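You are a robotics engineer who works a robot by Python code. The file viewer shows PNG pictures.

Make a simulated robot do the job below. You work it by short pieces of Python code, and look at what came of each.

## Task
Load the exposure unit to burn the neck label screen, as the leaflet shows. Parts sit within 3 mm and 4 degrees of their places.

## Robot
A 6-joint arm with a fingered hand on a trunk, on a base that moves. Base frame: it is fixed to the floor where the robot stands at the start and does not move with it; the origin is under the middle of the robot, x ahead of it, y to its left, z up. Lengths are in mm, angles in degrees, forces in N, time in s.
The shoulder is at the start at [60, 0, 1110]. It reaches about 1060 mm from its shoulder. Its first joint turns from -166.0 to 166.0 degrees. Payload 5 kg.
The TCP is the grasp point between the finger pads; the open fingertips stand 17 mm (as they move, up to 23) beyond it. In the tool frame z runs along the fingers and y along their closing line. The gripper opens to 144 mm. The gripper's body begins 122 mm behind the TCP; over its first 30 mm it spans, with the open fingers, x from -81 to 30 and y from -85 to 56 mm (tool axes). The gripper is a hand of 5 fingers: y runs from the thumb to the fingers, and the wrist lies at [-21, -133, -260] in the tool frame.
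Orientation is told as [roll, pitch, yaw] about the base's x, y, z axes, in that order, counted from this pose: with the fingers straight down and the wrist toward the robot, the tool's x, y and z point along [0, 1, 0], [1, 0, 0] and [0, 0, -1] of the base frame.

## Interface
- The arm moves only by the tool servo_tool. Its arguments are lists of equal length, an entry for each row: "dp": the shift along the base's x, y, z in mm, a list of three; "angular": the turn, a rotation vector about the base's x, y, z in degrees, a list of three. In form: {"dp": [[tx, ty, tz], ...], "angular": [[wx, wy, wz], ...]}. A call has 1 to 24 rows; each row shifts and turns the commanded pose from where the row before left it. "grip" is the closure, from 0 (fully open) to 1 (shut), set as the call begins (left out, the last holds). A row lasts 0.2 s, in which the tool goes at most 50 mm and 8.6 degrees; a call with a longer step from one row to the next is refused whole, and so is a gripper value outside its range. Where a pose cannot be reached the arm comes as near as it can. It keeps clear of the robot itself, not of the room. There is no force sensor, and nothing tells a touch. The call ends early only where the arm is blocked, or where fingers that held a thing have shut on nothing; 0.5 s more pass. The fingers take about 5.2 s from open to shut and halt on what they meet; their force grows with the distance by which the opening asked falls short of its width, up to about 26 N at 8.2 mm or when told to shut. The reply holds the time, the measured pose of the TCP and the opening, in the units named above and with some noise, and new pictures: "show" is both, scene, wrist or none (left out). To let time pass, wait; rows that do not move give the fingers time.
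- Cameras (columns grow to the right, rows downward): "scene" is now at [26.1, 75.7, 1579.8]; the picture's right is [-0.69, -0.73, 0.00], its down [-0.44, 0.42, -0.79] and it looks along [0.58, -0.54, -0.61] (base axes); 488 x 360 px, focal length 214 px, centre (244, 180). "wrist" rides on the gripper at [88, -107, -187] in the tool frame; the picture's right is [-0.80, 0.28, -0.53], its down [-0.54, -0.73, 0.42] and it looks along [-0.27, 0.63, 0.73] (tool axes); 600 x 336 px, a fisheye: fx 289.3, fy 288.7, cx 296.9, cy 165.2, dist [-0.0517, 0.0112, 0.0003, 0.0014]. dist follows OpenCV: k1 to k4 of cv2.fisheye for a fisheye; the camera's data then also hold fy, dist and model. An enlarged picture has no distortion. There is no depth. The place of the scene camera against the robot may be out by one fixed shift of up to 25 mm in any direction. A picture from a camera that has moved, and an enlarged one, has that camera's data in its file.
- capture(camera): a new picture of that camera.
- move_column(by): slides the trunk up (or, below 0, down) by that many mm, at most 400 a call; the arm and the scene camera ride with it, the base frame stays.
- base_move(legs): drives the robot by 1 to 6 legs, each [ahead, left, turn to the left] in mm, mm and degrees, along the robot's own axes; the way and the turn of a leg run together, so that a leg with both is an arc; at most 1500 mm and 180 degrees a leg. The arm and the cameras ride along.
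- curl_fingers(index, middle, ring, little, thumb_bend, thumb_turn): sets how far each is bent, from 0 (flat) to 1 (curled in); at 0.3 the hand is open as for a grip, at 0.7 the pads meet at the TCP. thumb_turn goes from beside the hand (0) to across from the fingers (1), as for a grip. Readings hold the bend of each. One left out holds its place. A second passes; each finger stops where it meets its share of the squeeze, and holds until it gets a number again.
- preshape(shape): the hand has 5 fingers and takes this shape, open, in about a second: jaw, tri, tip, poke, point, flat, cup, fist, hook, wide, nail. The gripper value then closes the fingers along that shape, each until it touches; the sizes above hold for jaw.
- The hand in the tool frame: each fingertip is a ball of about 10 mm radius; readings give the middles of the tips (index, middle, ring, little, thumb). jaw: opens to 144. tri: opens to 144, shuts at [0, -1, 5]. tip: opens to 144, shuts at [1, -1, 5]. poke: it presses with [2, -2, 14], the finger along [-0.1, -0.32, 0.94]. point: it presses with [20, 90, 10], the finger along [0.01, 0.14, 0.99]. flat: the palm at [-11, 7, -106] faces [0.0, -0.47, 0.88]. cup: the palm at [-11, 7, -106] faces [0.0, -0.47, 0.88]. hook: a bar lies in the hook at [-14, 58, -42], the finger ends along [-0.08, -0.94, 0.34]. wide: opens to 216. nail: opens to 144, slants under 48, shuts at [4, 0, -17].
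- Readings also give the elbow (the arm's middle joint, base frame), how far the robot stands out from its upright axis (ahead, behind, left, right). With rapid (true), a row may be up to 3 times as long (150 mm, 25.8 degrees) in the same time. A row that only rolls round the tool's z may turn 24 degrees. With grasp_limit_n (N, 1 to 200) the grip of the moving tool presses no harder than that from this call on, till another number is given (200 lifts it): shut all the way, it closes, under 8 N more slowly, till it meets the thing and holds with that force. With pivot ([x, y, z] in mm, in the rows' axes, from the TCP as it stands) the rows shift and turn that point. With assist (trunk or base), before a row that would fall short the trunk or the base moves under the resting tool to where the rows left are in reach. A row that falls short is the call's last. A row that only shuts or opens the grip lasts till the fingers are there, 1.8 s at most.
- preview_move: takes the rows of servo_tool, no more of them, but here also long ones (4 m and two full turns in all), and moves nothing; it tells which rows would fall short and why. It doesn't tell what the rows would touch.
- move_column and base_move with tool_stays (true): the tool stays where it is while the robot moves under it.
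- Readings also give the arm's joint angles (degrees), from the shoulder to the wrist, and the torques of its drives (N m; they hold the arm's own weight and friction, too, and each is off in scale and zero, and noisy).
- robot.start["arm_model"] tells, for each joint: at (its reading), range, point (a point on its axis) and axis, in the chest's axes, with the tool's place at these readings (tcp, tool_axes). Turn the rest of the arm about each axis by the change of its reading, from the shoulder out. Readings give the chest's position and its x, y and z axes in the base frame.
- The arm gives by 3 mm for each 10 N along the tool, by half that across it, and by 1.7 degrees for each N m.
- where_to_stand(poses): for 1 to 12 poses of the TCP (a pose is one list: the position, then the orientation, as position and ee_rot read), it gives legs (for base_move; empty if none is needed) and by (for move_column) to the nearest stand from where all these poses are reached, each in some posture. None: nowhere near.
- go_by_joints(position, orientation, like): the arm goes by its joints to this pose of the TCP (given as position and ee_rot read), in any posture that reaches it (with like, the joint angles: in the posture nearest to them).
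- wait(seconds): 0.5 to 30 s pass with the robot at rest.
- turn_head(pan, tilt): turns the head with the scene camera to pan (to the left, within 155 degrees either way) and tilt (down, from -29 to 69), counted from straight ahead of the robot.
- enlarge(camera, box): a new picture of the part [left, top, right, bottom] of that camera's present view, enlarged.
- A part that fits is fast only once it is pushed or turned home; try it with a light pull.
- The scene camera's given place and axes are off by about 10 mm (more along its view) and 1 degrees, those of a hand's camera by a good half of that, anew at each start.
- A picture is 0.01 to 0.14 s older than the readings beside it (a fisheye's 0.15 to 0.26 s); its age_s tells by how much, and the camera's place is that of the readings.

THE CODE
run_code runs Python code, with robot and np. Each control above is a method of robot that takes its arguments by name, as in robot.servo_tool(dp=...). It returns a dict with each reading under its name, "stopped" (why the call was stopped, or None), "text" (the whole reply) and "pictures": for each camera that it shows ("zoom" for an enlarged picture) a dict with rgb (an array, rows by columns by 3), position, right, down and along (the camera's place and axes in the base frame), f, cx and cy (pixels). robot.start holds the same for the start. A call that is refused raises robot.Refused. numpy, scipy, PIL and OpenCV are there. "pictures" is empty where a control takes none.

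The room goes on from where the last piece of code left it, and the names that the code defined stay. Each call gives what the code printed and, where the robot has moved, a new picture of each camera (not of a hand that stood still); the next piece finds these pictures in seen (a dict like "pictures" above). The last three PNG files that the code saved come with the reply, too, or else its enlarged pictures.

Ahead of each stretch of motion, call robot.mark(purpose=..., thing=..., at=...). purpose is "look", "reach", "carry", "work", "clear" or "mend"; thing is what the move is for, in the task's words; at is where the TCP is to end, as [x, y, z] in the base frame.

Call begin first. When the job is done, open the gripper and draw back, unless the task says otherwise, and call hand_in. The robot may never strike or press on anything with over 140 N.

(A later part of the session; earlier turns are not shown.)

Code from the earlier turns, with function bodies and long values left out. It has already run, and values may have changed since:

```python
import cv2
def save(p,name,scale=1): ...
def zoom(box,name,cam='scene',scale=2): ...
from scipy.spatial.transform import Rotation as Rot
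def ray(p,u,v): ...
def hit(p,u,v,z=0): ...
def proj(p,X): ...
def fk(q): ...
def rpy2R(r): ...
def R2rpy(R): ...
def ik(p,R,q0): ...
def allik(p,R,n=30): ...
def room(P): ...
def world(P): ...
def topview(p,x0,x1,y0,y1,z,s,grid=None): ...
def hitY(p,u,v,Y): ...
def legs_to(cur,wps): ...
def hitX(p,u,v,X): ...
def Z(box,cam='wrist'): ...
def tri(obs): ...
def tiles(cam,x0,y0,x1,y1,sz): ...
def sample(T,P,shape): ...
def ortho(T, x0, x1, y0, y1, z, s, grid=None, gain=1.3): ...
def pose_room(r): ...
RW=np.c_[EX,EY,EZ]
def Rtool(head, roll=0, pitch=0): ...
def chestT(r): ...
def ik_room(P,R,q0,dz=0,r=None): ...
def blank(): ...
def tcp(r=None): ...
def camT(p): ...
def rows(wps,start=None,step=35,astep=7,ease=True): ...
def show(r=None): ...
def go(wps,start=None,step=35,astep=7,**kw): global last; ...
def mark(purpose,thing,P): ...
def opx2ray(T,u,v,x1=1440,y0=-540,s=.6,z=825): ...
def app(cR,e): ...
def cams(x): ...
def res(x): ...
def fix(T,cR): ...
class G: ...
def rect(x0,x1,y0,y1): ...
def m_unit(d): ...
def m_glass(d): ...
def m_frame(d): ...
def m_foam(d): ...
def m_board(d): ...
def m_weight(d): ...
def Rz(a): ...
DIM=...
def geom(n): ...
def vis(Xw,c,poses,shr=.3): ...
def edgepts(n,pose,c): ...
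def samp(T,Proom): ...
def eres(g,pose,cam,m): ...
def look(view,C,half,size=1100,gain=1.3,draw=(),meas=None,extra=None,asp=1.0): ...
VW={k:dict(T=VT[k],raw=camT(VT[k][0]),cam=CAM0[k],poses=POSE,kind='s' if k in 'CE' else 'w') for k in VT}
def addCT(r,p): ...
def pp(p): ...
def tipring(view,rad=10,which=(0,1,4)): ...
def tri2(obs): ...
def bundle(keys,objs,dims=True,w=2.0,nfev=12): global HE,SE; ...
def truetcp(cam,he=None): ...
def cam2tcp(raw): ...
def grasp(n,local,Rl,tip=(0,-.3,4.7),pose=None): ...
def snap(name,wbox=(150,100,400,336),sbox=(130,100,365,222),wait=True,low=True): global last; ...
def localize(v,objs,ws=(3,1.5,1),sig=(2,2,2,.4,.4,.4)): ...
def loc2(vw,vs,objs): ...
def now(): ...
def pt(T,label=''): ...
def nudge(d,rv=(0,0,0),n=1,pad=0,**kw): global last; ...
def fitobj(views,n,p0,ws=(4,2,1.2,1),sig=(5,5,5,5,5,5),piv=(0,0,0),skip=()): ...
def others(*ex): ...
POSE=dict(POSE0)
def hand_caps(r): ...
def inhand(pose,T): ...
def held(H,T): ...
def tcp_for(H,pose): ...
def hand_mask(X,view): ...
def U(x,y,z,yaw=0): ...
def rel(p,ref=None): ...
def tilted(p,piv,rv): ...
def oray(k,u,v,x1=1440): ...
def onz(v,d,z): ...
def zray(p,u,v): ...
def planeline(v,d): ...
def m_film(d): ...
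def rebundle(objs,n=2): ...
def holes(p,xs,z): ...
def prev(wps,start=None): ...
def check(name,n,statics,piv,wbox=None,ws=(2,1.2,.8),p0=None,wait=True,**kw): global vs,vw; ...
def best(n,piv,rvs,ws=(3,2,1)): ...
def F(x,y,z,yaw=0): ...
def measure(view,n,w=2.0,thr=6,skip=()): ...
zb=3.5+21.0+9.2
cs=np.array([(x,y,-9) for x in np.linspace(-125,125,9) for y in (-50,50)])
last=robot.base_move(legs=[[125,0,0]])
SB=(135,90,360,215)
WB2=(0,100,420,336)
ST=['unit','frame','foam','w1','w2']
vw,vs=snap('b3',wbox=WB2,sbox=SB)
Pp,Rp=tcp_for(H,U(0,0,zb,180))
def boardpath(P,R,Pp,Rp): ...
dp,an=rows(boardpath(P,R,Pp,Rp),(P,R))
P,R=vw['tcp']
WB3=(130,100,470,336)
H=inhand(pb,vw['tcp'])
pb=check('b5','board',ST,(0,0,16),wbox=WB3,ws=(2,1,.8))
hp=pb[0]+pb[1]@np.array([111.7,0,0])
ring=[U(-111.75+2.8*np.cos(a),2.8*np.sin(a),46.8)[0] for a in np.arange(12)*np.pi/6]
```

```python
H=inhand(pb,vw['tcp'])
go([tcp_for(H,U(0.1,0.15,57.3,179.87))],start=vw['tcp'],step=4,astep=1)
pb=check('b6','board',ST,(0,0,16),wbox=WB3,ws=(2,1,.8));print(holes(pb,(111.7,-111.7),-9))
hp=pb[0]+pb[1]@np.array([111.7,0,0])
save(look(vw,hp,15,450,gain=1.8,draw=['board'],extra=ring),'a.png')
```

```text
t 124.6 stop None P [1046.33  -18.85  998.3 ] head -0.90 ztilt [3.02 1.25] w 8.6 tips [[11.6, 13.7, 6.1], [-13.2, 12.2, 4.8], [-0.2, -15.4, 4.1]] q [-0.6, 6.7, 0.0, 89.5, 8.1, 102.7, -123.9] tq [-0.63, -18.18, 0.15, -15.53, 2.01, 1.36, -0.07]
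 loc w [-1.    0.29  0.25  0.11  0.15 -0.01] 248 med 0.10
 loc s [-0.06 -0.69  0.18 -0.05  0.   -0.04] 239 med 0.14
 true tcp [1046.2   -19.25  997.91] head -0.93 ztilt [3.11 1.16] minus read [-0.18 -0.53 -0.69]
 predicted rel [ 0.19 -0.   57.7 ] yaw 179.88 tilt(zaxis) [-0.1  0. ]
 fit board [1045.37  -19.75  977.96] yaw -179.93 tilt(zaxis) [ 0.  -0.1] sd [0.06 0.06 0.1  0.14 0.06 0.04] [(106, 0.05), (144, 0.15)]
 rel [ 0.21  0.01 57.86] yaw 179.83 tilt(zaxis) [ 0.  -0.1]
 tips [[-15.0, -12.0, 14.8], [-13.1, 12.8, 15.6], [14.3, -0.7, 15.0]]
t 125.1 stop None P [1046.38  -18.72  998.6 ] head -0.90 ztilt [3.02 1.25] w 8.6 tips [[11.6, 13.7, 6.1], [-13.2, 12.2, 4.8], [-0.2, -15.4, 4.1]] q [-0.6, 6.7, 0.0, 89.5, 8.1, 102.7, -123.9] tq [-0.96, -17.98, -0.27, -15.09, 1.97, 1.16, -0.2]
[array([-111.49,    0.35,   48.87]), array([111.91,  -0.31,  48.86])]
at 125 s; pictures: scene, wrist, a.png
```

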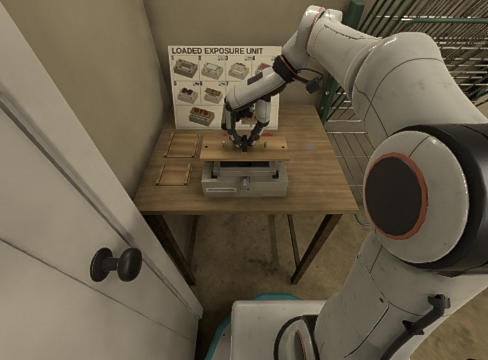

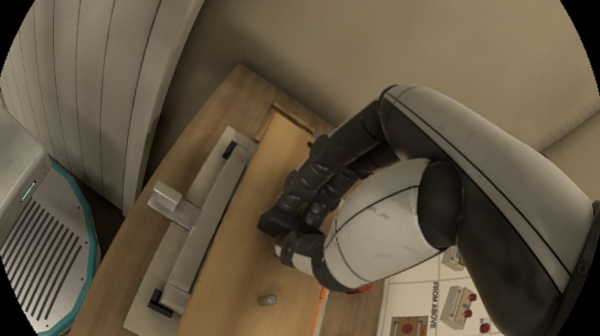

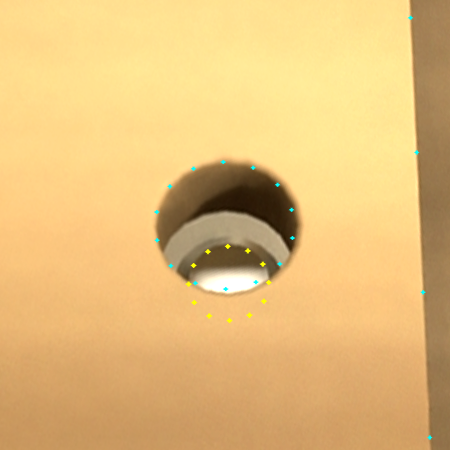

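```python
H=inhand(pb,vw['tcp'])
nudge((-0.15,0,-9),rv=(0,0,.1),n=4)
pb=check('b7','board',ST,(0,0,16),wbox=WB3,ws=(3,2,1,.8));hh=holes(pb,(111.7,-111.7),-9);print(hh)
if max(h[2] for h in hh)<43:
    H=inhand(pb,vw['tcp'])
    go([tcp_for(H,U(0,0,zb+0.2,180))],start=vw['tcp'],step=3.2,astep=1)
    pb=check('b8','board',ST,(0,0,16),wbox=WB3,ws=(3,2,1,.8));print(holes(pb,(111.7,-111.7),-9))
save(look(vw,pb[0]+[-20,0,0],140,800,gain=1.3,draw=['board']),'a.png');save(look(vs,pb[0],150,1000,gain=1.0,asp=.6),'b.png')
```

```text
t 126.2 stop None P [1047.23  -19.65  990.8 ] head -0.90 ztilt [3.02 1.25] w 8.6 tips [[11.6, 13.7, 6.1], [-13.2, 12.2, 4.8], [-0.2, -15.4, 4.1]] q [-0.6, 6.8, 0.0, 90.6, 8.7, 101.6, -124.2] tq [-0.01, -18.1, -0.3, -15.14, 2.07, 1.27, -0.13]
now [1045.51  -19.05  990.89] head -0.92 ztilt [3.05 1.21]
 loc w [-1.39  0.21 -0.74  0.04  0.05  0.01] 260 med 0.10
 loc s [-0.17 -0.7   0.15 -0.06  0.02 -0.06] 243 med 0.13
 true tcp [1046.01  -19.64  989.98] head -0.93 ztilt [3.02 1.22] minus read [-0.06  0.09  0.38]
 predicted rel [-0.01 -0.37 49.93] yaw 179.84 tilt(zaxis) [ 0.09 -0.15]
 fit board [1045.53  -20.21  969.66] yaw -179.90 tilt(zaxis) [ 0.07 -0.05] sd [0.09 0.06 0.11 0.14 0.07 0.04] [(106, 0.07), (145, 0.21)]
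 rel [ 0.38 -0.46 49.56] yaw 179.85 tilt(zaxis) [ 0.07 -0.05]
 tips [[-14.6, -12.1, 15.2], [-12.7, 12.7, 15.9], [14.7, -0.7, 15.4]]
t 126.7 stop None P [1046.06  -19.73  989.6 ] head -0.90 ztilt [3.02 1.25] w 8.6 tips [[11.6, 13.7, 6.1], [-13.2, 12.2, 4.8], [-0.2, -15.4, 4.1]] q [-0.6, 6.9, 0.0, 90.5, 8.7, 101.5, -124.1] tq [-0.88, -17.99, 0.17, -14.94, 2.09, 1.31, -0.16]
[array([-111.33,   -0.17,   40.7 ]), array([112.07,  -0.73,  40.42])]
t 128.5 stop None P [1046.52  -20.52  974.5 ] head -0.40 ztilt [2.91 1.38] w 8.6 tips [[11.6, 13.7, 6.1], [-13.2, 12.2, 4.8], [-0.2, -15.4, 4.1]] q [-0.5, 7.2, 0.0, 92.2, 9.6, 100.0, -125.2] tq [0.0, -17.68, 0.36, -14.52, 1.71, 1.05, -0.21]
 loc w [-0.55  0.5   0.96  0.09  0.04  0.03] 271 med 0.08
 loc s [ 0.   -0.46  0.28 -0.04  0.   -0.03] 248 med 0.12
 true tcp [1045.27  -19.75  974.58] head -0.47 ztilt [3.13 1.22] minus read [-1.26  0.76  0.08]
 predicted rel [-0.32 -0.58 34.16] yaw -179.69 tilt(zaxis) [-0.05 -0.03]
 fit board [1044.51  -20.24  954.4 ] yaw -179.75 tilt(zaxis) [-0.29 -0.08] sd [0.06 0.07 0.11 0.11 0.07 0.05] [(99, 0.05), (144, 0.2)]
 rel [-0.64 -0.48 34.3 ] yaw -179.99 tilt(zaxis) [-0.29 -0.07]
 tips [[-15.0, -12.1, 15.0], [-13.1, 12.7, 15.7], [14.3, -0.6, 15.3]]
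t 129.0 stop None P [1046.52  -20.52  974.5 ] head -0.40 ztilt [2.91 1.38] w 8.6 tips [[11.6, 13.7, 6.1], [-13.2, 12.2, 4.8], [-0.2, -15.4, 4.1]] q [-0.5, 7.2, 0.0, 92.2, 9.6, 100.0, -125.2] tq [-0.01, -18.22, 0.75, -14.95, 1.7, 1.02, -0.16]
[array([-112.29,   -0.49,   24.74]), array([111.1 ,  -0.45,  25.86])]
at 129 s; pictures: scene, wrist, a.png, b.png
```

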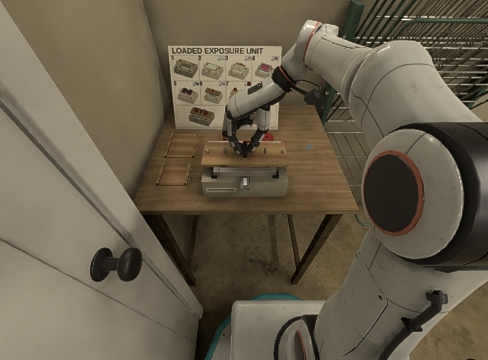

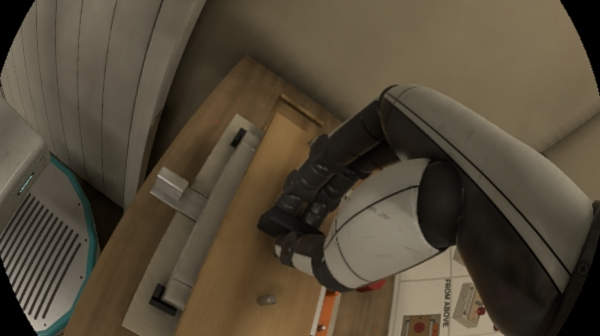

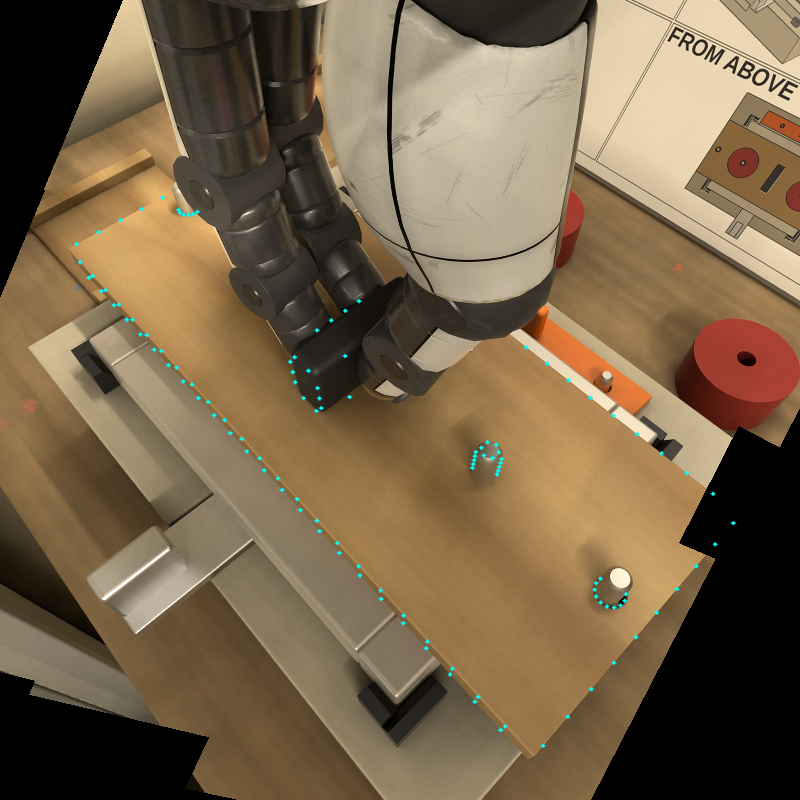

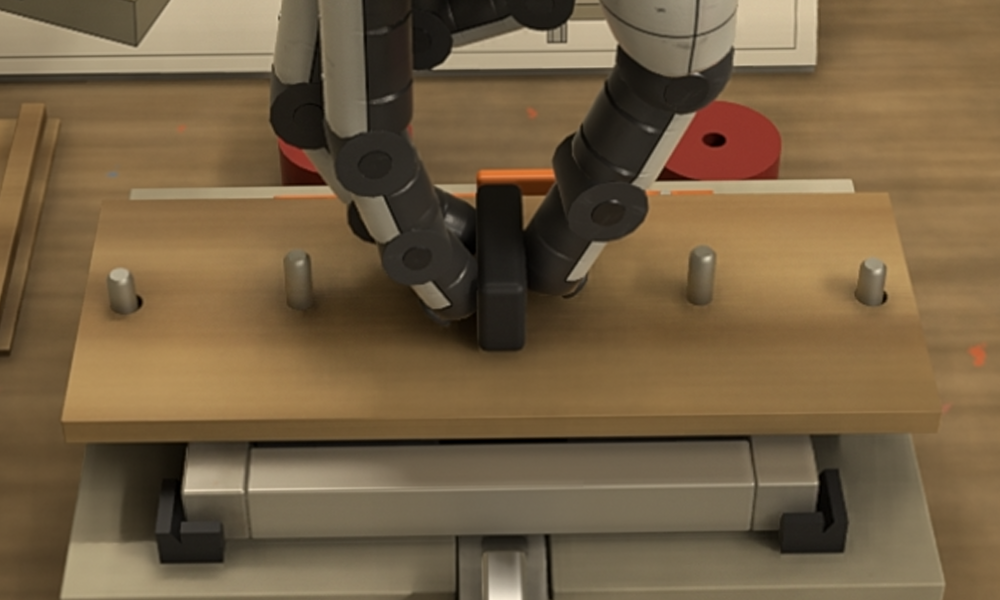

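```python
P,R=vw['tcp']
mark('clear','board',P+[0,0,45])
last=robot.servo_tool(dp=[[0,0,0]],angular=[[0,0,0]],grip=0.82);show()
POSE['board']=U(-0.5,-0.4,zb,180)
for n in ('w1','w2'): POSE[n]=(POSE[n][0],np.eye(3))
RwT=Rtool(-70,0,-1)
Pg,Rg=grasp('w1',(0,0,17.5),RwT,tip=(0,-0.3,4.6));pt((Pg,Rg),'goal')
go([(P+[0,0,20],R,10),(P+[3,-6,48],R,28)],start=(P,R),grip=0.51)
mark('reach','weight',Pg)
go([((1092,-180,1005),Rg,30),(Pg+[0,-3,85],Rg,28),(Pg+[0,-2,36],Rg,18)],start=(P+[3,-6,48],R))
WB4=(130,100,440,336)
vw,vs=snap('w1a',wbox=WB4,sbox=SB)
for v in (vw,vs): v['poses']=dict(POSE)
loc2(vw,vs,['unit','frame','w1','w2']);show()
pb=fitobj([vw,vs],'board',POSE['board'],ws=(2,1),sig=(1,1,2,1,1,1));print('board',pp(rel(pb)));POSE['board']=pb
P,R=vw['tcp']
save(np.hstack([look(vw,P+[0,20,-30],120,700,gain=1.3,draw=['w1','unit'],extra=tipring(vw)),look(vs,(1060,-100,920),150,700,gain=1.0,draw=['w1','w2','board'])]),'a.png')
```

```text
t 130.5 stop None P [1044.69  -20.34  974.7 ] head -0.40 ztilt [2.91 1.28] w 28.2 tips [[11.6, 22.5, 6.0], [-11.2, 22.7, 6.0], [0.3, -23.8, 4.0]] q [-0.4, 7.2, 0.0, 92.3, 9.5, 100.0, -125.3] tq [-1.03, -17.17, 0.46, -14.77, 1.89, 1.1, -0.11]
goal [1101.54 -204.02  872.54] head -70.00 ztilt [ 0.34 -0.94]
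t 131.8 stop None P [1048.78  -24.11 1021.3 ] head -0.40 ztilt [2.91 1.28] w 69.4 tips [[11.8, 45.1, 5.3], [-11.8, 44.7, 5.7], [-0.3, -46.2, 4.4]] q [-0.9, 7.9, 0.0, 84.8, 6.1, 106.6, -123.7] tq [-0.22, -17.52, 0.38, -14.2, 1.91, 1.03, -0.2]
t 135.3 stop None P [1102.08 -206.28  908.7 ] head -70.00 ztilt [ 0.27 -0.75] w 69.4 tips [[11.8, 45.1, 5.3], [-11.8, 44.7, 5.7], [-0.3, -46.2, 4.4]] q [-14.6, 17.7, 0.0, 87.2, -6.1, 43.5, -19.4] tq [-0.85, -23.81, 0.15, -16.22, 0.23, -1.92, -0.03]
 loc w [-0.38  0.22 -0.59  0.04  0.07 -0.02] 183 med 0.04
 loc s [ 0.21 -0.4   0.22 -0.03 -0.02 -0.02] 312 med 0.10
 true tcp [1100.61 -206.02  908.24] head -70.03 ztilt [ 0.18 -0.94] minus read [-1.33  0.43 -0.56]
t 135.8 stop None P [1101.94 -206.45  908.8 ] head -70.00 ztilt [ 0.27 -0.75] w 69.4 tips [[11.8, 45.1, 5.3], [-11.8, 44.7, 5.7], [-0.3, -46.2, 4.4]] q [-14.6, 17.7, 0.0, 87.2, -6.2, 43.5, -19.4] tq [-0.75, -23.2, 0.25, -17.18, 0.31, -1.87, -0.14]
 fit board [1044.45  -20.18  954.04] yaw -179.63 tilt(zaxis) [-0.03 -0.09] sd [0.07 0.18 0.18 0.12 0.12 0.13] [(6, 0.05), (169, 0.17)]
board [-0.71 -0.42 33.94] yaw -179.87 tilt(zaxis) [-0.03 -0.09]
at 136 s; pictures: scene, wrist, a.png
```

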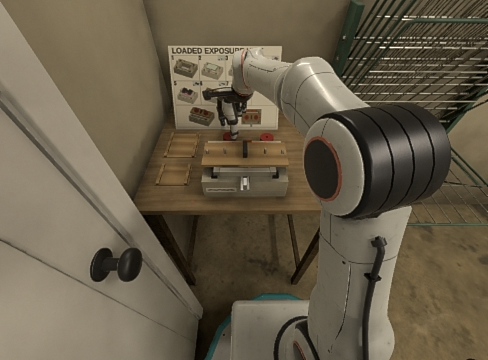

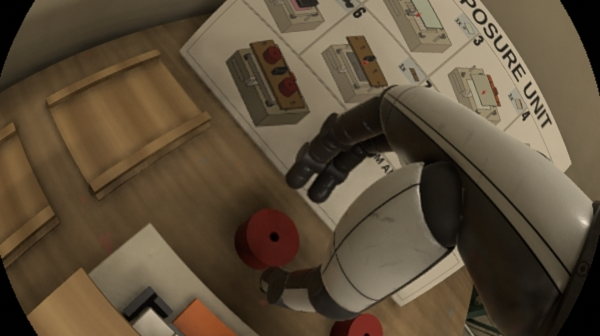

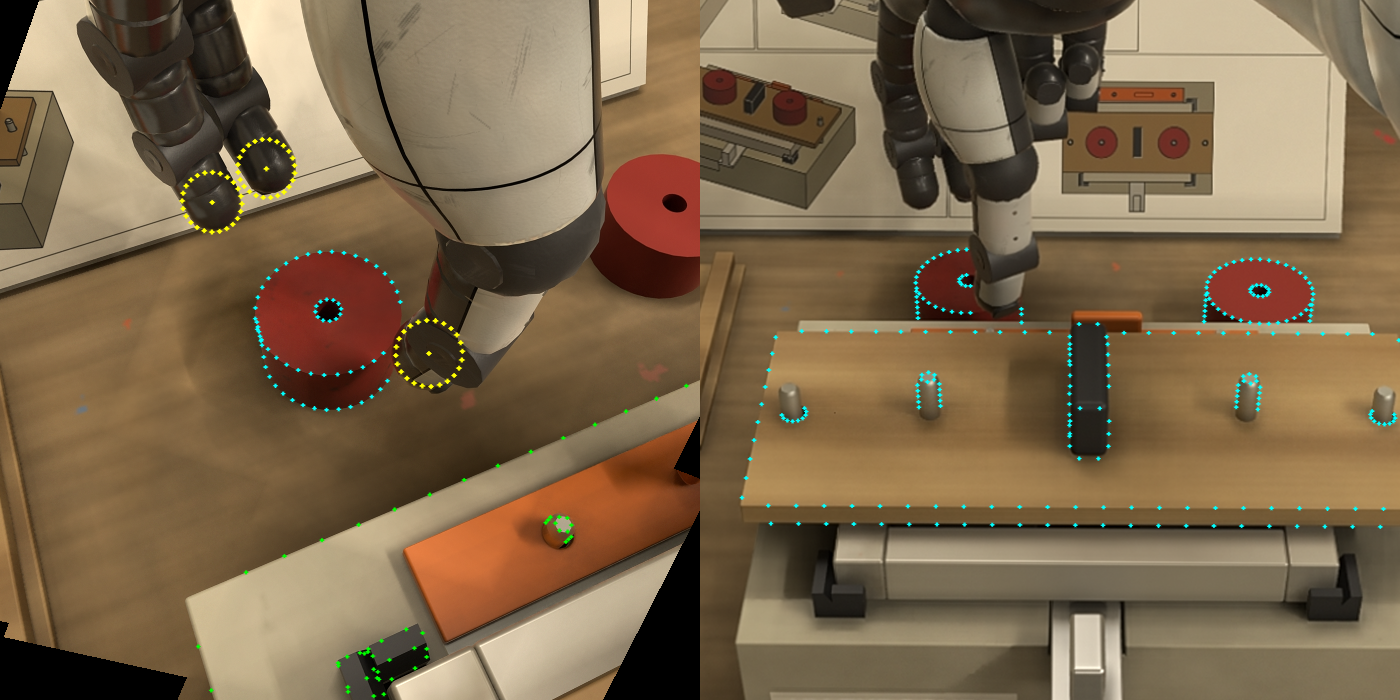

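```python
go([(Pg+[0,0,8],Rg,14),(Pg,Rg,8)],start=vw['tcp'],grip=0.55);pt(now())
last=robot.servo_tool(dp=[[0,0,0]]*3,angular=[[0,0,0]]*3,grip=1.0);show()
ST=['unit','frame','board','w2']
H=inhand(POSE['w1'],now())
pw=check('w1b','w1',ST,(0,0,17),wbox=(60,100,440,336),ws=(3,2,1,.8),p0=POSE['w1'],sig=(3,3,.5,1,1,.01));print(pp(POSE['w1']))
P,R=vw['tcp']
save(look(vw,P+[0,10,-10],80,700,gain=1.5,draw=['w1'],extra=tipring(vw)),'a.png')
```

```text
t 136.9 stop None P [1102.5  -204.01  872.6 ] head -70.00 ztilt [ 0.27 -0.75] w 63.4 tips [[12.3, 42.7, 5.9], [-11.7, 41.6, 6.4], [0.2, -43.0, 4.7]] q [-14.7, 18.6, 0.0, 91.2, -4.0, 37.8, -18.5] tq [-1.22, -23.36, -0.07, -16.07, 0.2, -1.88, -0.06]
 [1101.36 -203.94  871.77] head -70.10 ztilt [ 0.2  -0.79]
t 139.6 stop None P [1102.75 -204.34  872.4 ] head -70.00 ztilt [ 0.33 -0.62] w 41.3 tips [[12.2, 29.9, 5.5], [-12.8, 29.2, 5.3], [-0.6, -32.3, 4.3]] q [-14.8, 18.7, 0.0, 91.1, -4.1, 37.9, -18.4] tq [-1.73, -24.69, 0.37, -17.37, 0.41, -1.98, -0.06]
 loc w [-0.3   1.17 -0.7   0.03  0.02 -0.05] 158 med 0.03
 loc s [ 0.14 -0.39  0.09 -0.03 -0.01 -0.02] 446 med 0.12
 true tcp [1101.41 -203.79  871.8 ] head -69.99 ztilt [ 0.15 -0.81] minus read [-1.43  0.5  -0.7 ]
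 predicted rel [  55.54 -184.29  -69.67] yaw -0.24 tilt(zaxis) [0. 0.]
 fit w1 [1102.89 -204.47  850.47] yaw 0.00 tilt(zaxis) [-0.15  0.07] sd [0.09 0.32 0.34 0.43 0.42 0.01] [(46, 0.04), (23, 0.03)]
 rel [  56.96 -184.95  -69.64] yaw -0.24 tilt(zaxis) [-0.15  0.07]
 tips [[20.3, -23.3, 16.1], [-3.5, -31.2, 16.4], [-13.0, 30.7, 16.6]]
t 140.1 stop None P [1102.84 -204.3   872.5 ] head -70.00 ztilt [ 0.33 -0.62] w 41.3 tips [[12.2, 29.9, 5.5], [-12.8, 29.2, 5.3], [-0.6, -32.3, 4.3]] q [-14.8, 18.7, 0.0, 91.1, -4.1, 37.9, -18.4] tq [-1.0, -24.64, 0.76, -17.89, 0.51, -2.1, -0.02]
[1101.47 -203.81  850.43] yaw 0.00 tilt(zaxis) [0. 0.]
at 140 s; pictures: scene, wrist, a.png
```

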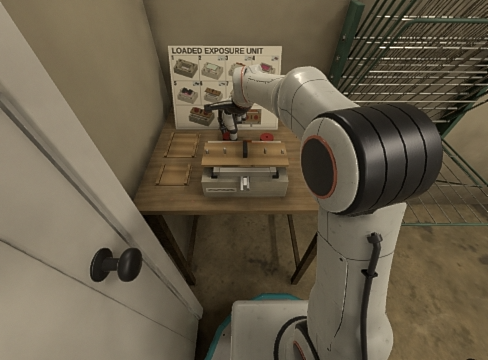

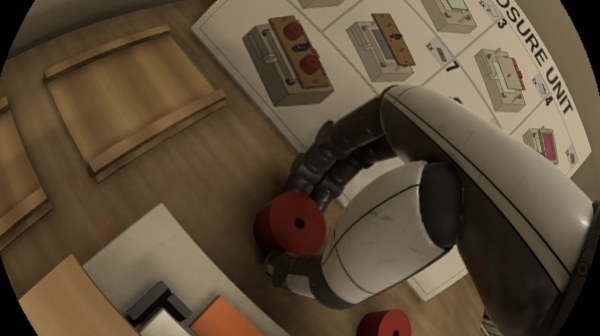

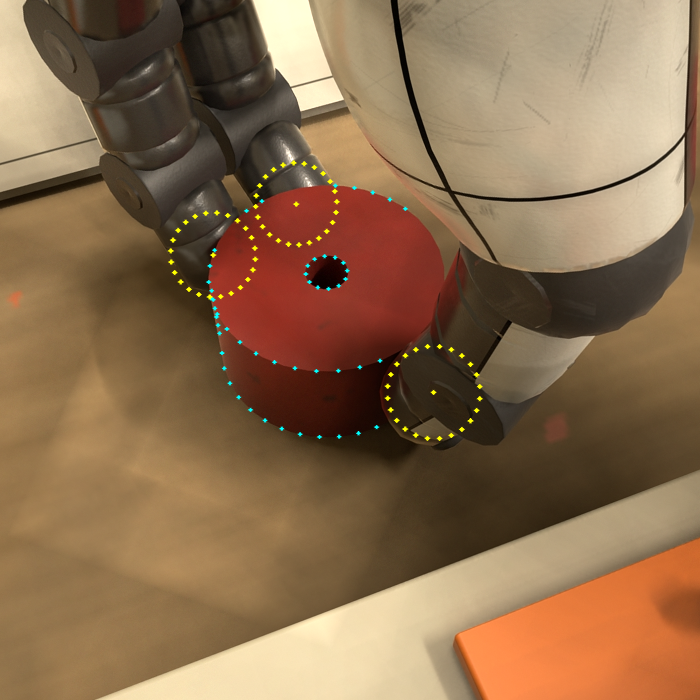

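```python
H=inhand(pw,vw['tcp'])
def Bp(s,z,dx=0,dy=0): t,R=POSE['board'];return t+R@np.array([s*DIM['board']['px'],0,0])+[dx,dy,z],np.eye(3)
Pp,Rp=tcp_for(H,Bp(-1,0));pt((Pp,Rp),'place')
mark('carry','weight',Pp)
P,R=vw['tcp']
def wpath(P,R,Pp,Rp): return [(P+[0,0,12],R,6),(P+[0,0,100],R,30),(P+[(Pp[0]-P[0])*.1,25,140],Rp,26),(Pp+[(P[0]-Pp[0])*.2,-35,48],Rp,36),(Pp+[0,-5,40],Rp,18),(Pp+[0,0,26],Rp,8)]
go(wpath(P,R,Pp,Rp),start=(P,R))
WB4=(60,60,440,336)
pw=check('w1c','w1',ST,(0,0,17),wbox=WB4,ws=(3,2,1,.8),sig=(2,2,2,3,3,.01));print('to peg',pw[0]-Bp(-1,0)[0])
P,R=vw['tcp']
save(np.hstack([look(vw,P+[0,10,-20],90,700,gain=1.4,draw=['w1','board']),look(vs,P+[0,10,-20],90,700,gain=1.1,draw=['w1','board'])]),'a.png')
```

```text
place [1103.    -19.14  975.41] head -69.98 ztilt [-0.   -0.74]
t 143.5 stop None P [1103.86  -17.76 1002.9 ] head -70.00 ztilt [ 0.18 -0.79] w 40.5 tips [[12.2, 29.9, 5.5], [-12.8, 29.2, 5.3], [-0.6, -32.3, 4.3]] q [-22.4, -12.5, 0.0, 108.3, -16.6, 54.0, -10.6] tq [-0.9, -14.41, 0.64, -18.62, 0.16, -2.37, -0.08]
 loc w [-0.32  0.6  -0.1  -0.04  0.03 -0.09] 259 med 0.10
 loc s [ 0.34 -0.53  0.13 -0.04 -0.02 -0.01] 411 med 0.13
 true tcp [1103.64  -18.48 1002.55] head -70.01 ztilt [ 0.14 -0.83] minus read [-0.22 -0.72 -0.45]
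 predicted rel [59.96  0.34 61.12] yaw -0.27 tilt(zaxis) [-0.14  0.09]
 fit w1 [1104.96  -19.19  980.95] yaw -0.02 tilt(zaxis) [-0.01  0.21] sd [0.08 0.28 0.33 0.61 0.49 0.01] [(40, 0.07), (29, 0.09)]
 rel [59.81  0.32 60.84] yaw -0.27 tilt(zaxis) [-0.01  0.21]
 tips [[20.4, -23.3, 16.4], [-3.3, -31.2, 16.7], [-12.9, 30.7, 17.0]]
t 144.0 stop None P [1103.86  -17.76 1003.  ] head -70.00 ztilt [ 0.27 -0.75] w 40.5 tips [[12.2, 29.9, 5.5], [-12.8, 29.2, 5.3], [-0.6, -32.3, 4.3]] q [-22.4, -12.4, 0.0, 108.3, -16.6, 54.1, -10.7] tq [-0.51, -13.68, 0.11, -18.87, 0.17, -2.34, -0.09]
to peg [ 0.54  0.6  26.87]
at 144 s; pictures: scene, wrist, a.png
```

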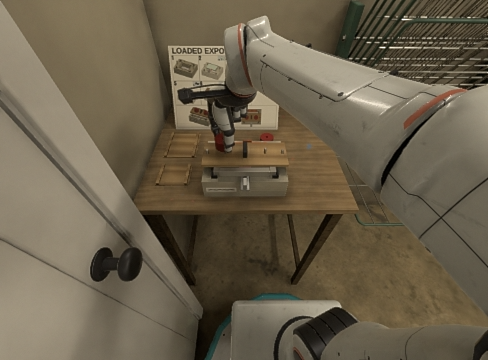

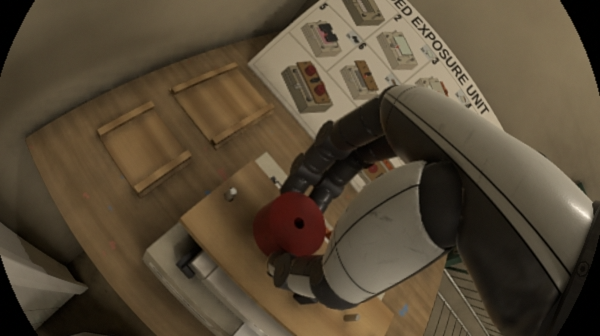

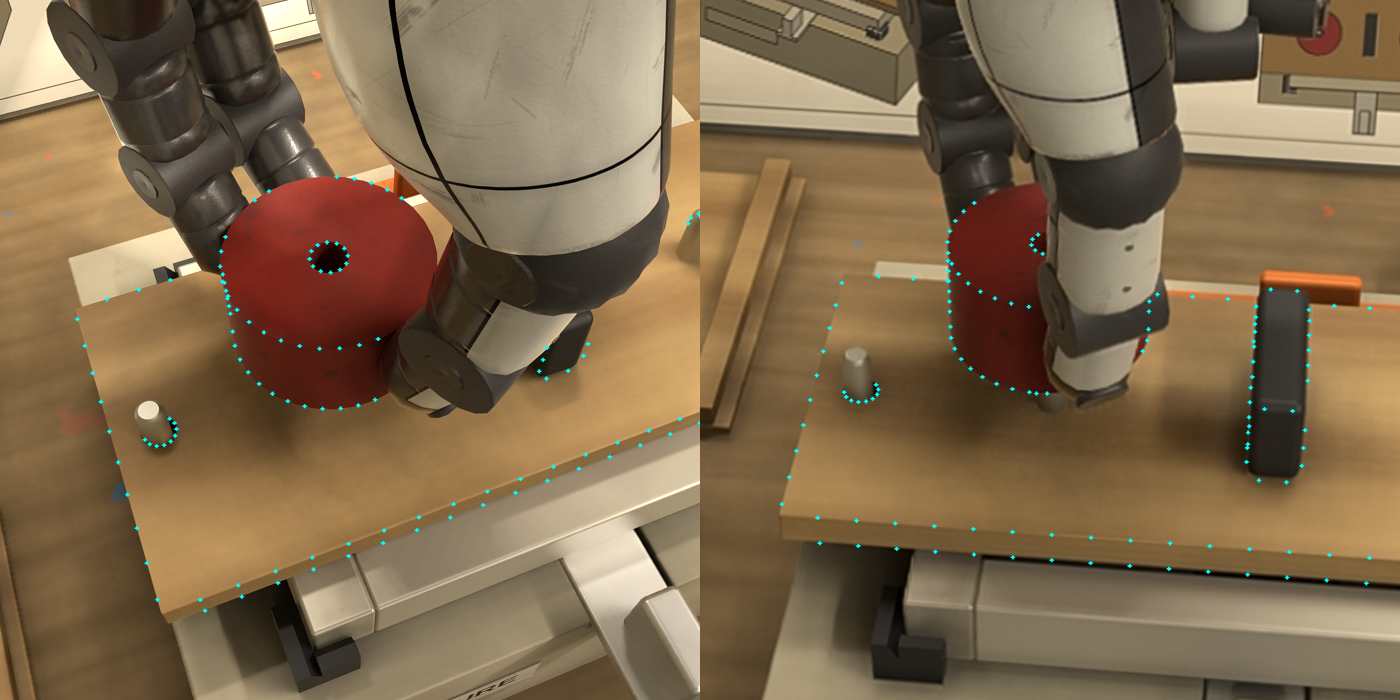

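```python
def seat(n,s,tag):
    global H,pw
    H=inhand(pw,vw['tcp']);d=pw[0]-Bp(s,0)[0];P,R=vw['tcp'];Q=P-d
    go([(Q+[0,0,22],R,3),(Q+[0,0,13],R,2.5)],start=(P,R))
    pw=check(tag+'d',n,ST,(0,0,17),wbox=WB4,ws=(3,2,1,.8),sig=(2,2,2,3,3,.01));d=pw[0]-Bp(s,0)[0];print('to peg',d)
    if d[2]<15.3 and np.hypot(d[0],d[1])<1.3:
        H=inhand(pw,vw['tcp']);P,R=vw['tcp']
        go([(P-d*[.5,.5,1]+[0,0,.2],R,3.3)],start=(P,R))
        pw=check(tag+'e',n,ST,(0,0,17),wbox=WB4,ws=(3,2,1,.8),sig=(2,2,2,3,3,.01));print('to peg',pw[0]-Bp(s,0)[0])
    P,R=vw['tcp']
    save(np.hstack([look(vw,P+[0,10,-15],90,700,gain=1.4,draw=[n]),look(vs,P+[0,10,-15],90,700,gain=1.1,draw=[n])]),'a.png')
seat('w1',-1,'w1')
```

```text
t 146.2 stop None P [1103.21  -19.25  988.9 ] head -70.00 ztilt [ 0.27 -0.75] w 40.5 tips [[12.2, 29.9, 5.5], [-12.8, 29.2, 5.3], [-0.6, -32.3, 4.3]] q [-22.3, -12.3, 0.0, 110.1, -15.9, 51.7, -10.0] tq [-0.73, -14.24, 0.59, -18.96, 0.18, -2.38, 0.0]
 loc w [ 0.61  0.42  0.71  0.03 -0.03 -0.04] 258 med 0.10
 loc s [ 0.38 -0.53  0.13 -0.03 -0.03 -0.01] 407 med 0.13
 true tcp [1102.91  -19.95  988.44] head -70.00 ztilt [ 0.15 -0.82] minus read [ 1.07  0.89 -0.06]
 predicted rel [59.08 -1.15 46.72] yaw -0.26 tilt(zaxis) [-0.02  0.21]
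 fit w1 [1104.5   -20.65  966.87] yaw -0.02 tilt(zaxis) [-0.39  0.33] sd [0.1  0.33 0.38 0.6  0.5  0.01] [(45, 0.03), (28, 0.06)]
 rel [59.35 -1.15 46.76] yaw -0.26 tilt(zaxis) [-0.39  0.33]
 tips [[20.2, -23.4, 16.2], [-3.5, -31.3, 16.6], [-13.1, 30.7, 17.1]]
t 146.7 stop None P [1101.84  -20.84  988.5 ] head -70.00 ztilt [ 0.27 -0.75] w 40.5 tips [[12.2, 29.9, 5.5], [-12.8, 29.2, 5.3], [-0.6, -32.3, 4.3]] q [-22.2, -12.2, 0.0, 110.0, -15.8, 51.7, -10.1] tq [-0.39, -14.2, 0.25, -19.14, 0.1, -2.49, -0.04]
to peg [ 0.09 -0.86 12.79]
t 147.8 stop None P [1104.82  -19.19  976.6 ] head -70.00 ztilt [ 0.27 -0.75] w 40.9 tips [[12.9, 30.2, 5.0], [-12.4, 28.7, 5.1], [0.5, -32.0, 4.3]] q [-22.3, -12.1, 0.0, 111.6, -15.3, 49.6, -9.3] tq [-1.31, -13.95, 0.02, -18.22, 0.11, -2.15, 0.02]
 loc w [-0.46  0.75 -0.08 -0.01  0.04 -0.1 ] 262 med 0.11
 loc s [ 0.39 -0.56  0.14 -0.04 -0.03 -0.02] 403 med 0.14
 true tcp [1103.34  -19.77  975.81] head -69.98 ztilt [ 0.11 -0.82] minus read [-1.53 -0.71 -0.79]
 predicted rel [59.77 -0.96 34.14] yaw -0.23 tilt(zaxis) [-0.34  0.33]
 fit w1 [1105.49  -20.1   954.46] yaw 0.01 tilt(zaxis) [-0.4   0.69] sd [0.11 0.38 0.44 0.63 0.56 0.01] [(45, 0.06), (30, 0.07)]
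 rel [60.33 -0.59 34.36] yaw -0.23 tilt(zaxis) [-0.4  0.7]
 tips [[20.4, -23.9, 16.3], [-3.8, -31.2, 16.3], [-12.5, 30.3, 17.1]]
t 148.3 stop None P [1104.87  -19.06  976.6 ] head -70.00 ztilt [ 0.27 -0.75] w 40.9 tips [[12.9, 30.2, 5.0], [-12.4, 28.7, 5.1], [0.5, -32.0, 4.3]] q [-22.3, -12.1, 0.0, 111.6, -15.4, 49.7, -9.3] tq [-1.15, -13.24, 0.74, -18.11, 0.1, -2.2, -0.06]
to peg [ 1.07 -0.31  0.39]
at 148 s; pictures: scene, wrist, a.png
```

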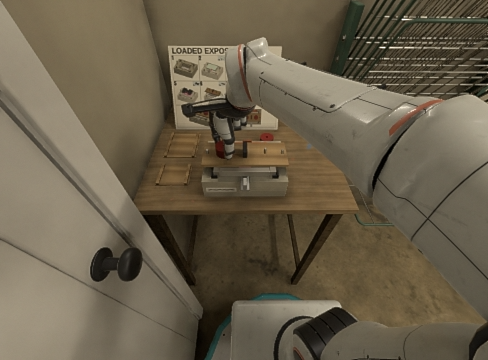

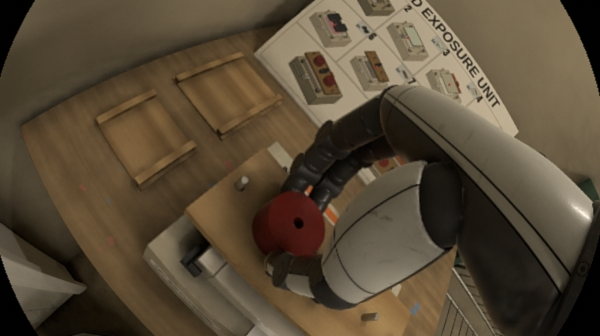

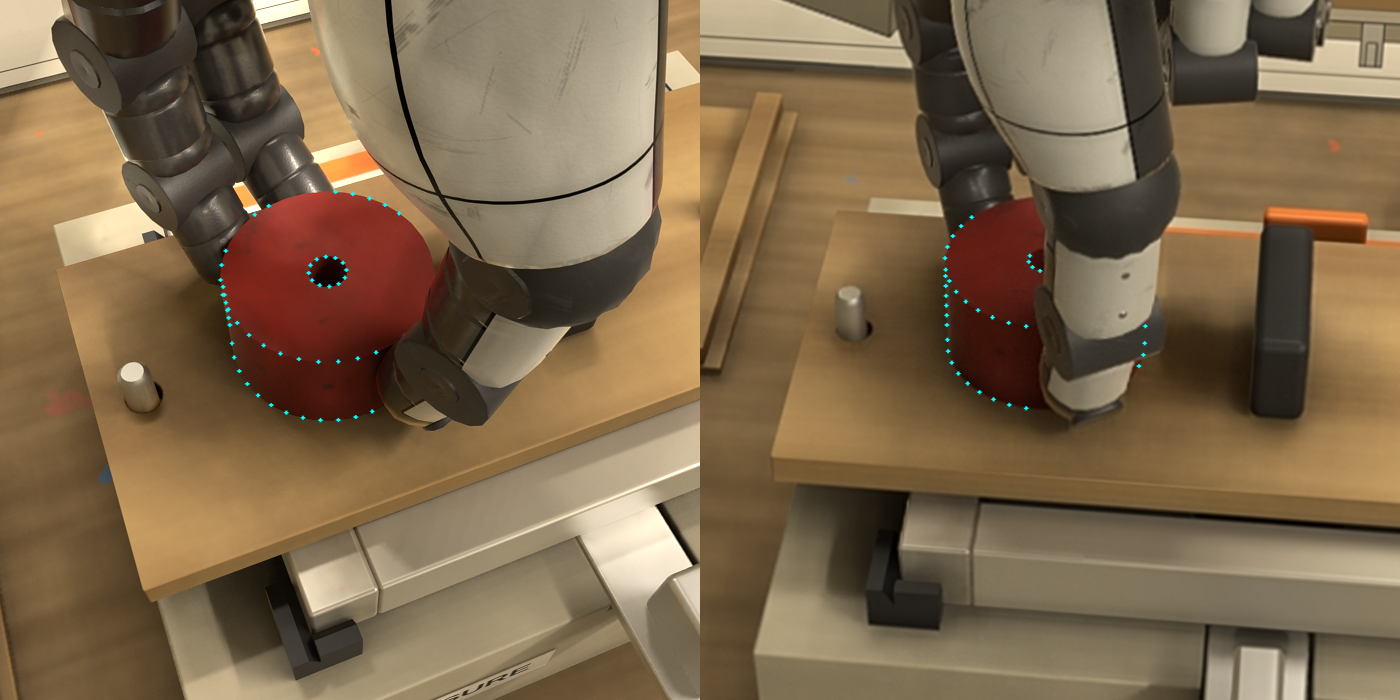

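```python
P,R=vw['tcp'];POSE['w1']=Bp(-1,0.1,.6,-.2)
mark('clear','weight',P+[0,0,48])
last=robot.servo_tool(dp=[[0,0,0]],angular=[[0,0,0]],grip=0.55);show()
Pg,Rg=grasp('w2',(0,0,17.5),RwT,tip=(0,0.3,4.6));pt((Pg,Rg),'goal')
go([(P+[0,0,22],R,11),(P+[-4,-4,48],R,26)],start=(P,R))
mark('reach','weight',Pg)
go([((978,-175,1008),Rg,36),(Pg+[2,-2,85],Rg,28),(Pg+[0,-1,36],Rg,18)],start=(P+[-4,-4,48],R))
vw,vs=snap('w2a',wbox=WB4,sbox=SB)
for v in (vw,vs): v['poses']=dict(POSE)
loc2(vw,vs,['unit','frame','w2']);show()
pb=fitobj([vw,vs],'board',POSE['board'],ws=(2,1),sig=(1,1,2,1,1,1));print('board',pp(rel(pb)));POSE['board']=pb
p1=fitobj([vw,vs],'w1',POSE['w1'],ws=(2,1),sig=(1,1,1,1,1,.01));print('w1',p1[0]-Bp(-1,0)[0])
P,R=vw['tcp']
save(np.hstack([look(vw,P+[0,20,-30],120,700,gain=1.3,draw=['w2','unit'],extra=tipring(vw)),look(vs,(1040,-100,920),150,700,gain=1.0,draw=['w1','w2','board'])]),'a.png')
```

```text
t 150.0 stop None P [1102.89  -19.28  975.6 ] head -70.00 ztilt [ 0.27 -0.75] w 65.3 tips [[12.9, 42.8, 6.9], [-11.7, 42.4, 5.7], [-0.2, -44.5, 4.6]] q [-22.3, -12.1, 0.0, 111.8, -15.3, 49.5, -9.3] tq [-0.49, -11.99, -0.05, -16.78, 0.12, -2.0, -0.12]
goal [ 958.83 -197.15  872.43] head -70.00 ztilt [ 0.34 -0.94]
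t 151.3 stop None P [1100.33  -23.6  1023.9 ] head -70.00 ztilt [ 0.27 -0.75] w 65.3 tips [[12.9, 42.8, 6.9], [-11.7, 42.4, 5.7], [-0.2, -44.5, 4.6]] q [-21.5, -11.8, 0.0, 104.8, -16.7, 57.4, -12.9] tq [-1.35, -12.47, 0.05, -16.41, 0.02, -2.1, -0.14]
t 154.1 stop None P [ 959.28 -196.3   907.6 ] head -70.00 ztilt [ 0.27 -0.75] w 65.0 tips [[12.9, 42.8, 6.9], [-11.7, 42.4, 5.7], [0.4, -42.2, 3.9]] q [0.3, 13.3, 0.0, 93.2, 7.7, 45.4, -43.2] tq [-0.87, -22.21, 0.69, -15.83, 0.64, -1.44, -0.04]
 loc w [-0.56  1.35 -1.1  -0.01  0.09  0.05] 153 med 0.04
 loc s [ 0.22 -0.21  0.31 -0.02 -0.02 -0.01] 256 med 0.09
 true tcp [ 958.87 -196.69  907.76] head -70.03 ztilt [ 0.2  -0.87] minus read [-0.35 -0.26  0.16]
t 154.6 stop None P [ 959.22 -196.43  907.6 ] head -70.00 ztilt [ 0.27 -0.75] w 65.0 tips [[12.9, 42.8, 6.9], [-11.7, 42.4, 5.7], [0.4, -42.2, 3.9]] q [0.3, 13.3, 0.0, 93.1, 7.6, 45.4, -43.2] tq [-0.61, -21.33, 0.43, -16.93, 0.68, -1.45, -0.11]
 fit board [1044.68  -20.26  954.07] yaw -179.78 tilt(zaxis) [0.14 0.09] sd [0.07 0.07 0.15 0.17 0.09 0.07] [(26, 0.07), (151, 0.16)]
board [-0.48 -0.5  33.96] yaw 179.98 tilt(zaxis) [0.14 0.09]
 fit w1 [1105.27  -20.02  953.85] yaw 0.00 tilt(zaxis) [ 0.17 -0.03] sd [0.16 0.66 0.55 0.34 0.35 0.01] [(79, 0.04)]
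w1 [ 0.62  0.   -0.07]
at 155 s; pictures: scene, wrist, a.png
```

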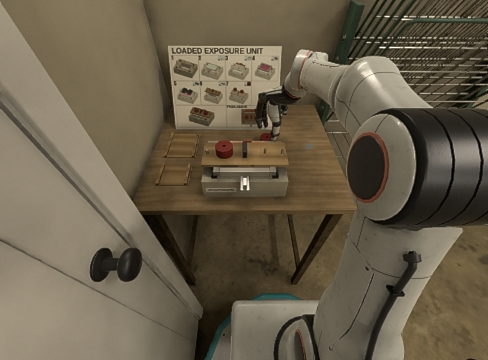

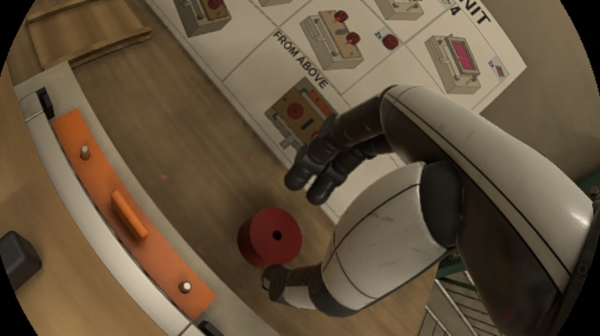

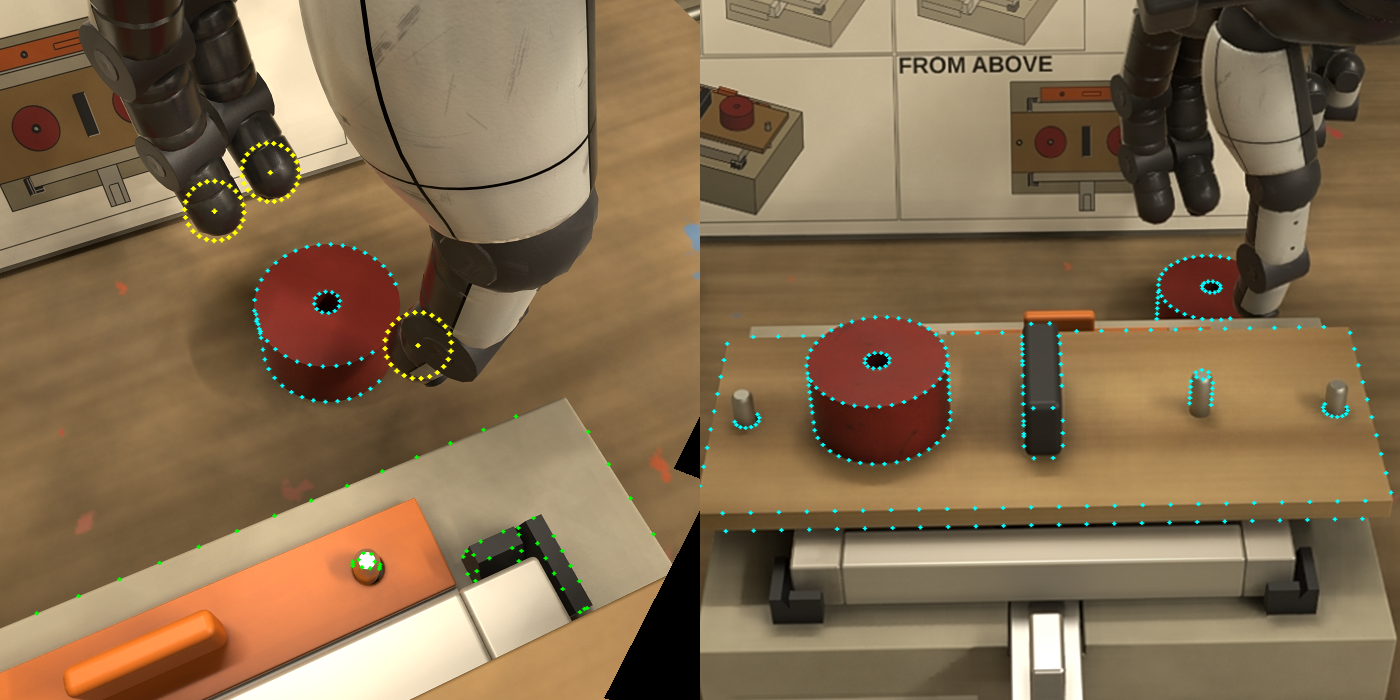

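```python
Pq,Rq=VW['F']['tcp']
for a,b in (((872,610),(962,145)),((808,838),(908,417))):
    X,e=tri2([(VW['F'],VW['F']['unproj'](*a)),(VW['G'],VW['G']['unproj'](*b))]);print(Rq.T@(X-Pq),e)
v=VW['G'];c=Rq.T@(v['cam'][0]-Pq)
ys,zs_=np.meshgrid(np.arange(100,-130,-.25),np.arange(-150,25,.25));Pt=np.stack([0*ys,ys,zs_],-1)@Rq.T+Pq
im=np.clip(samp(fix(v['T'],v['cam']),Pt)*1.2,0,255).astype(np.uint8)
for y in range(-120,100,20): im[::5,int((100-y)*4)]=(0,255,255);cv2.putText(im,str(y),(int((100-y)*4),690),0,.4,(255,255,0))
for z_ in range(-140,25,20): im[int((z_+150)*4),::5]=(0,255,255);cv2.putText(im,str(z_),(0,int((z_+150)*4)),0,.4,(255,255,0))
save(im,'a.png')
print([(Rg.T@(U(x,-99.6,0)[0]-Pg)).round(0).tolist() for x in (-124,-110,-100,-90)])
```

```text
[ 16.73 -59.38 -73.07] [0.15, 0.15]
[ 11.36 -54.85 -23.74] [0.47, 0.47]
[[-9.0, -85.0, -49.0], [5.0, -80.0, -49.0], [14.0, -76.0, -49.0], [23.0, -73.0, -49.0]]
at 155 s; pictures: a.png
```

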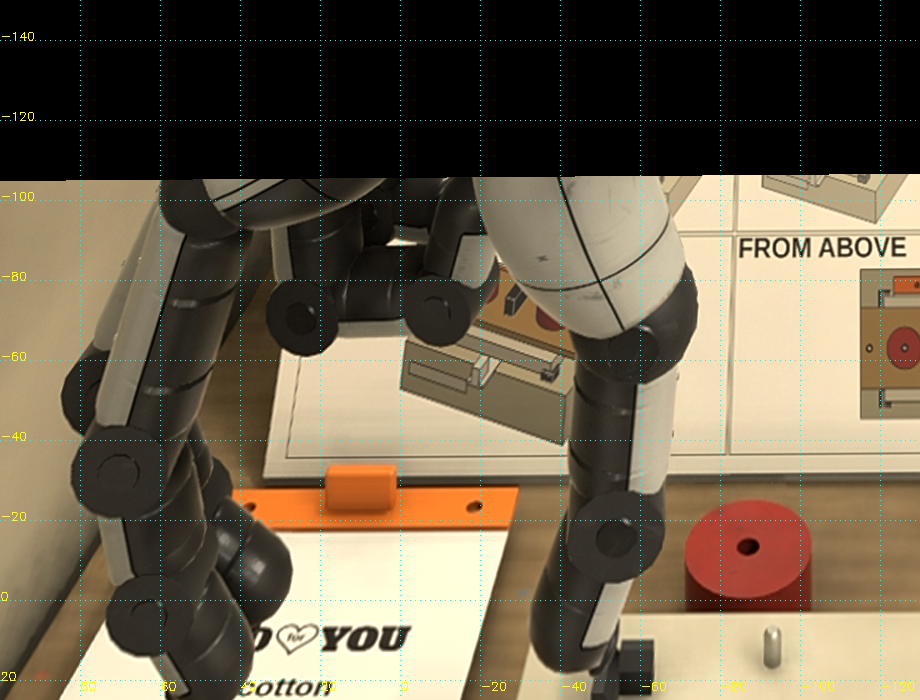

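```python
POSE['w1']=(p1[0],np.eye(3))
go([(Pg+[0,0,8],Rg,14),(Pg,Rg,8)],start=vw['tcp']);pt(now())
last=robot.servo_tool(dp=[[0,0,0]]*3,angular=[[0,0,0]]*3,grip=1.0);show()
ST=['unit','frame','board','w1']
H=inhand(POSE['w2'],now())
pw=check('w2b','w2',ST,(0,0,17),wbox=(60,100,440,336),ws=(3,2,1,.8),p0=POSE['w2'],sig=(3,3,.5,1,1,.01));print(pp(POSE['w2']))
P,R=vw['tcp']
H=inhand(pw,vw['tcp']);Pp,Rp=tcp_for(H,Bp(1,0));print(prev(wpath(P,R,Pp,Rp),(P,R)))
save(look(vw,P+[0,10,-10],80,600,gain=1.5,draw=['w2'],extra=tipring(vw)),'a.png')
```

```text
t 155.7 stop None P [ 956.9  -198.34  873.3 ] head -70.00 ztilt [ 0.69 -1.02] w 65.0 tips [[12.9, 42.8, 6.9], [-11.7, 42.4, 5.7], [0.4, -42.2, 3.9]] q [0.7, 14.7, 0.0, 96.5, 12.5, 40.2, -45.6] tq [-0.56, -21.51, 0.28, -16.73, 0.86, -1.5, -0.16]
 [ 957.71 -199.21  872.46] head -69.92 ztilt [ 0.65 -1.15]
t 158.5 stop None P [ 956.7  -199.85  873.6 ] head -70.00 ztilt [ 0.79 -0.99] w 40.1 tips [[13.2, 29.7, 6.4], [-12.0, 28.0, 5.1], [-1.3, -33.3, 4.1]] q [0.6, 14.7, 0.0, 96.5, 12.4, 40.1, -45.4] tq [-0.14, -23.51, 0.6, -16.76, 0.84, -1.56, -0.06]
 loc w [-0.29  0.48 -1.17 -0.08  0.01 -0.09] 101 med 0.03
 loc s [ 1.02 -0.17  0.21 -0.02 -0.1  -0.01] 444 med 0.10
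 true tcp [ 958.26 -197.85  872.87] head -70.04 ztilt [ 0.59 -1.01] minus read [ 1.78  1.99 -0.73]
 predicted rel [ -86.94 -177.39  -69.77] yaw -0.24 tilt(zaxis) [0. 0.]
 fit w2 [ 960.87 -197.16  850.34] yaw 0.00 tilt(zaxis) [-0.04  0.16] sd [0.1  0.28 0.31 0.41 0.44 0.01] [(47, 0.04), (31, 0.25)]
 rel [ -85.02 -177.05  -69.76] yaw -0.24 tilt(zaxis) [-0.04  0.16]
 tips [[20.0, -24.3, 16.7], [-4.3, -31.2, 17.9], [-15.1, 30.0, 17.8]]
t 159.0 stop None P [ 956.48 -199.84  873.6 ] head -70.00 ztilt [ 0.82 -1.08] w 40.1 tips [[13.2, 29.7, 6.4], [-12.0, 28.0, 5.1], [-1.3, -33.3, 4.1]] q [0.6, 14.7, 0.0, 96.5, 12.4, 40.1, -45.4] tq [-0.55, -23.46, 0.34, -17.46, 0.84, -1.57, -0.1]
[ 958.96 -197.51  850.33] yaw 0.00 tilt(zaxis) [0. 0.]
every row is in reach
at 159 s; pictures: scene, wrist, a.png
```

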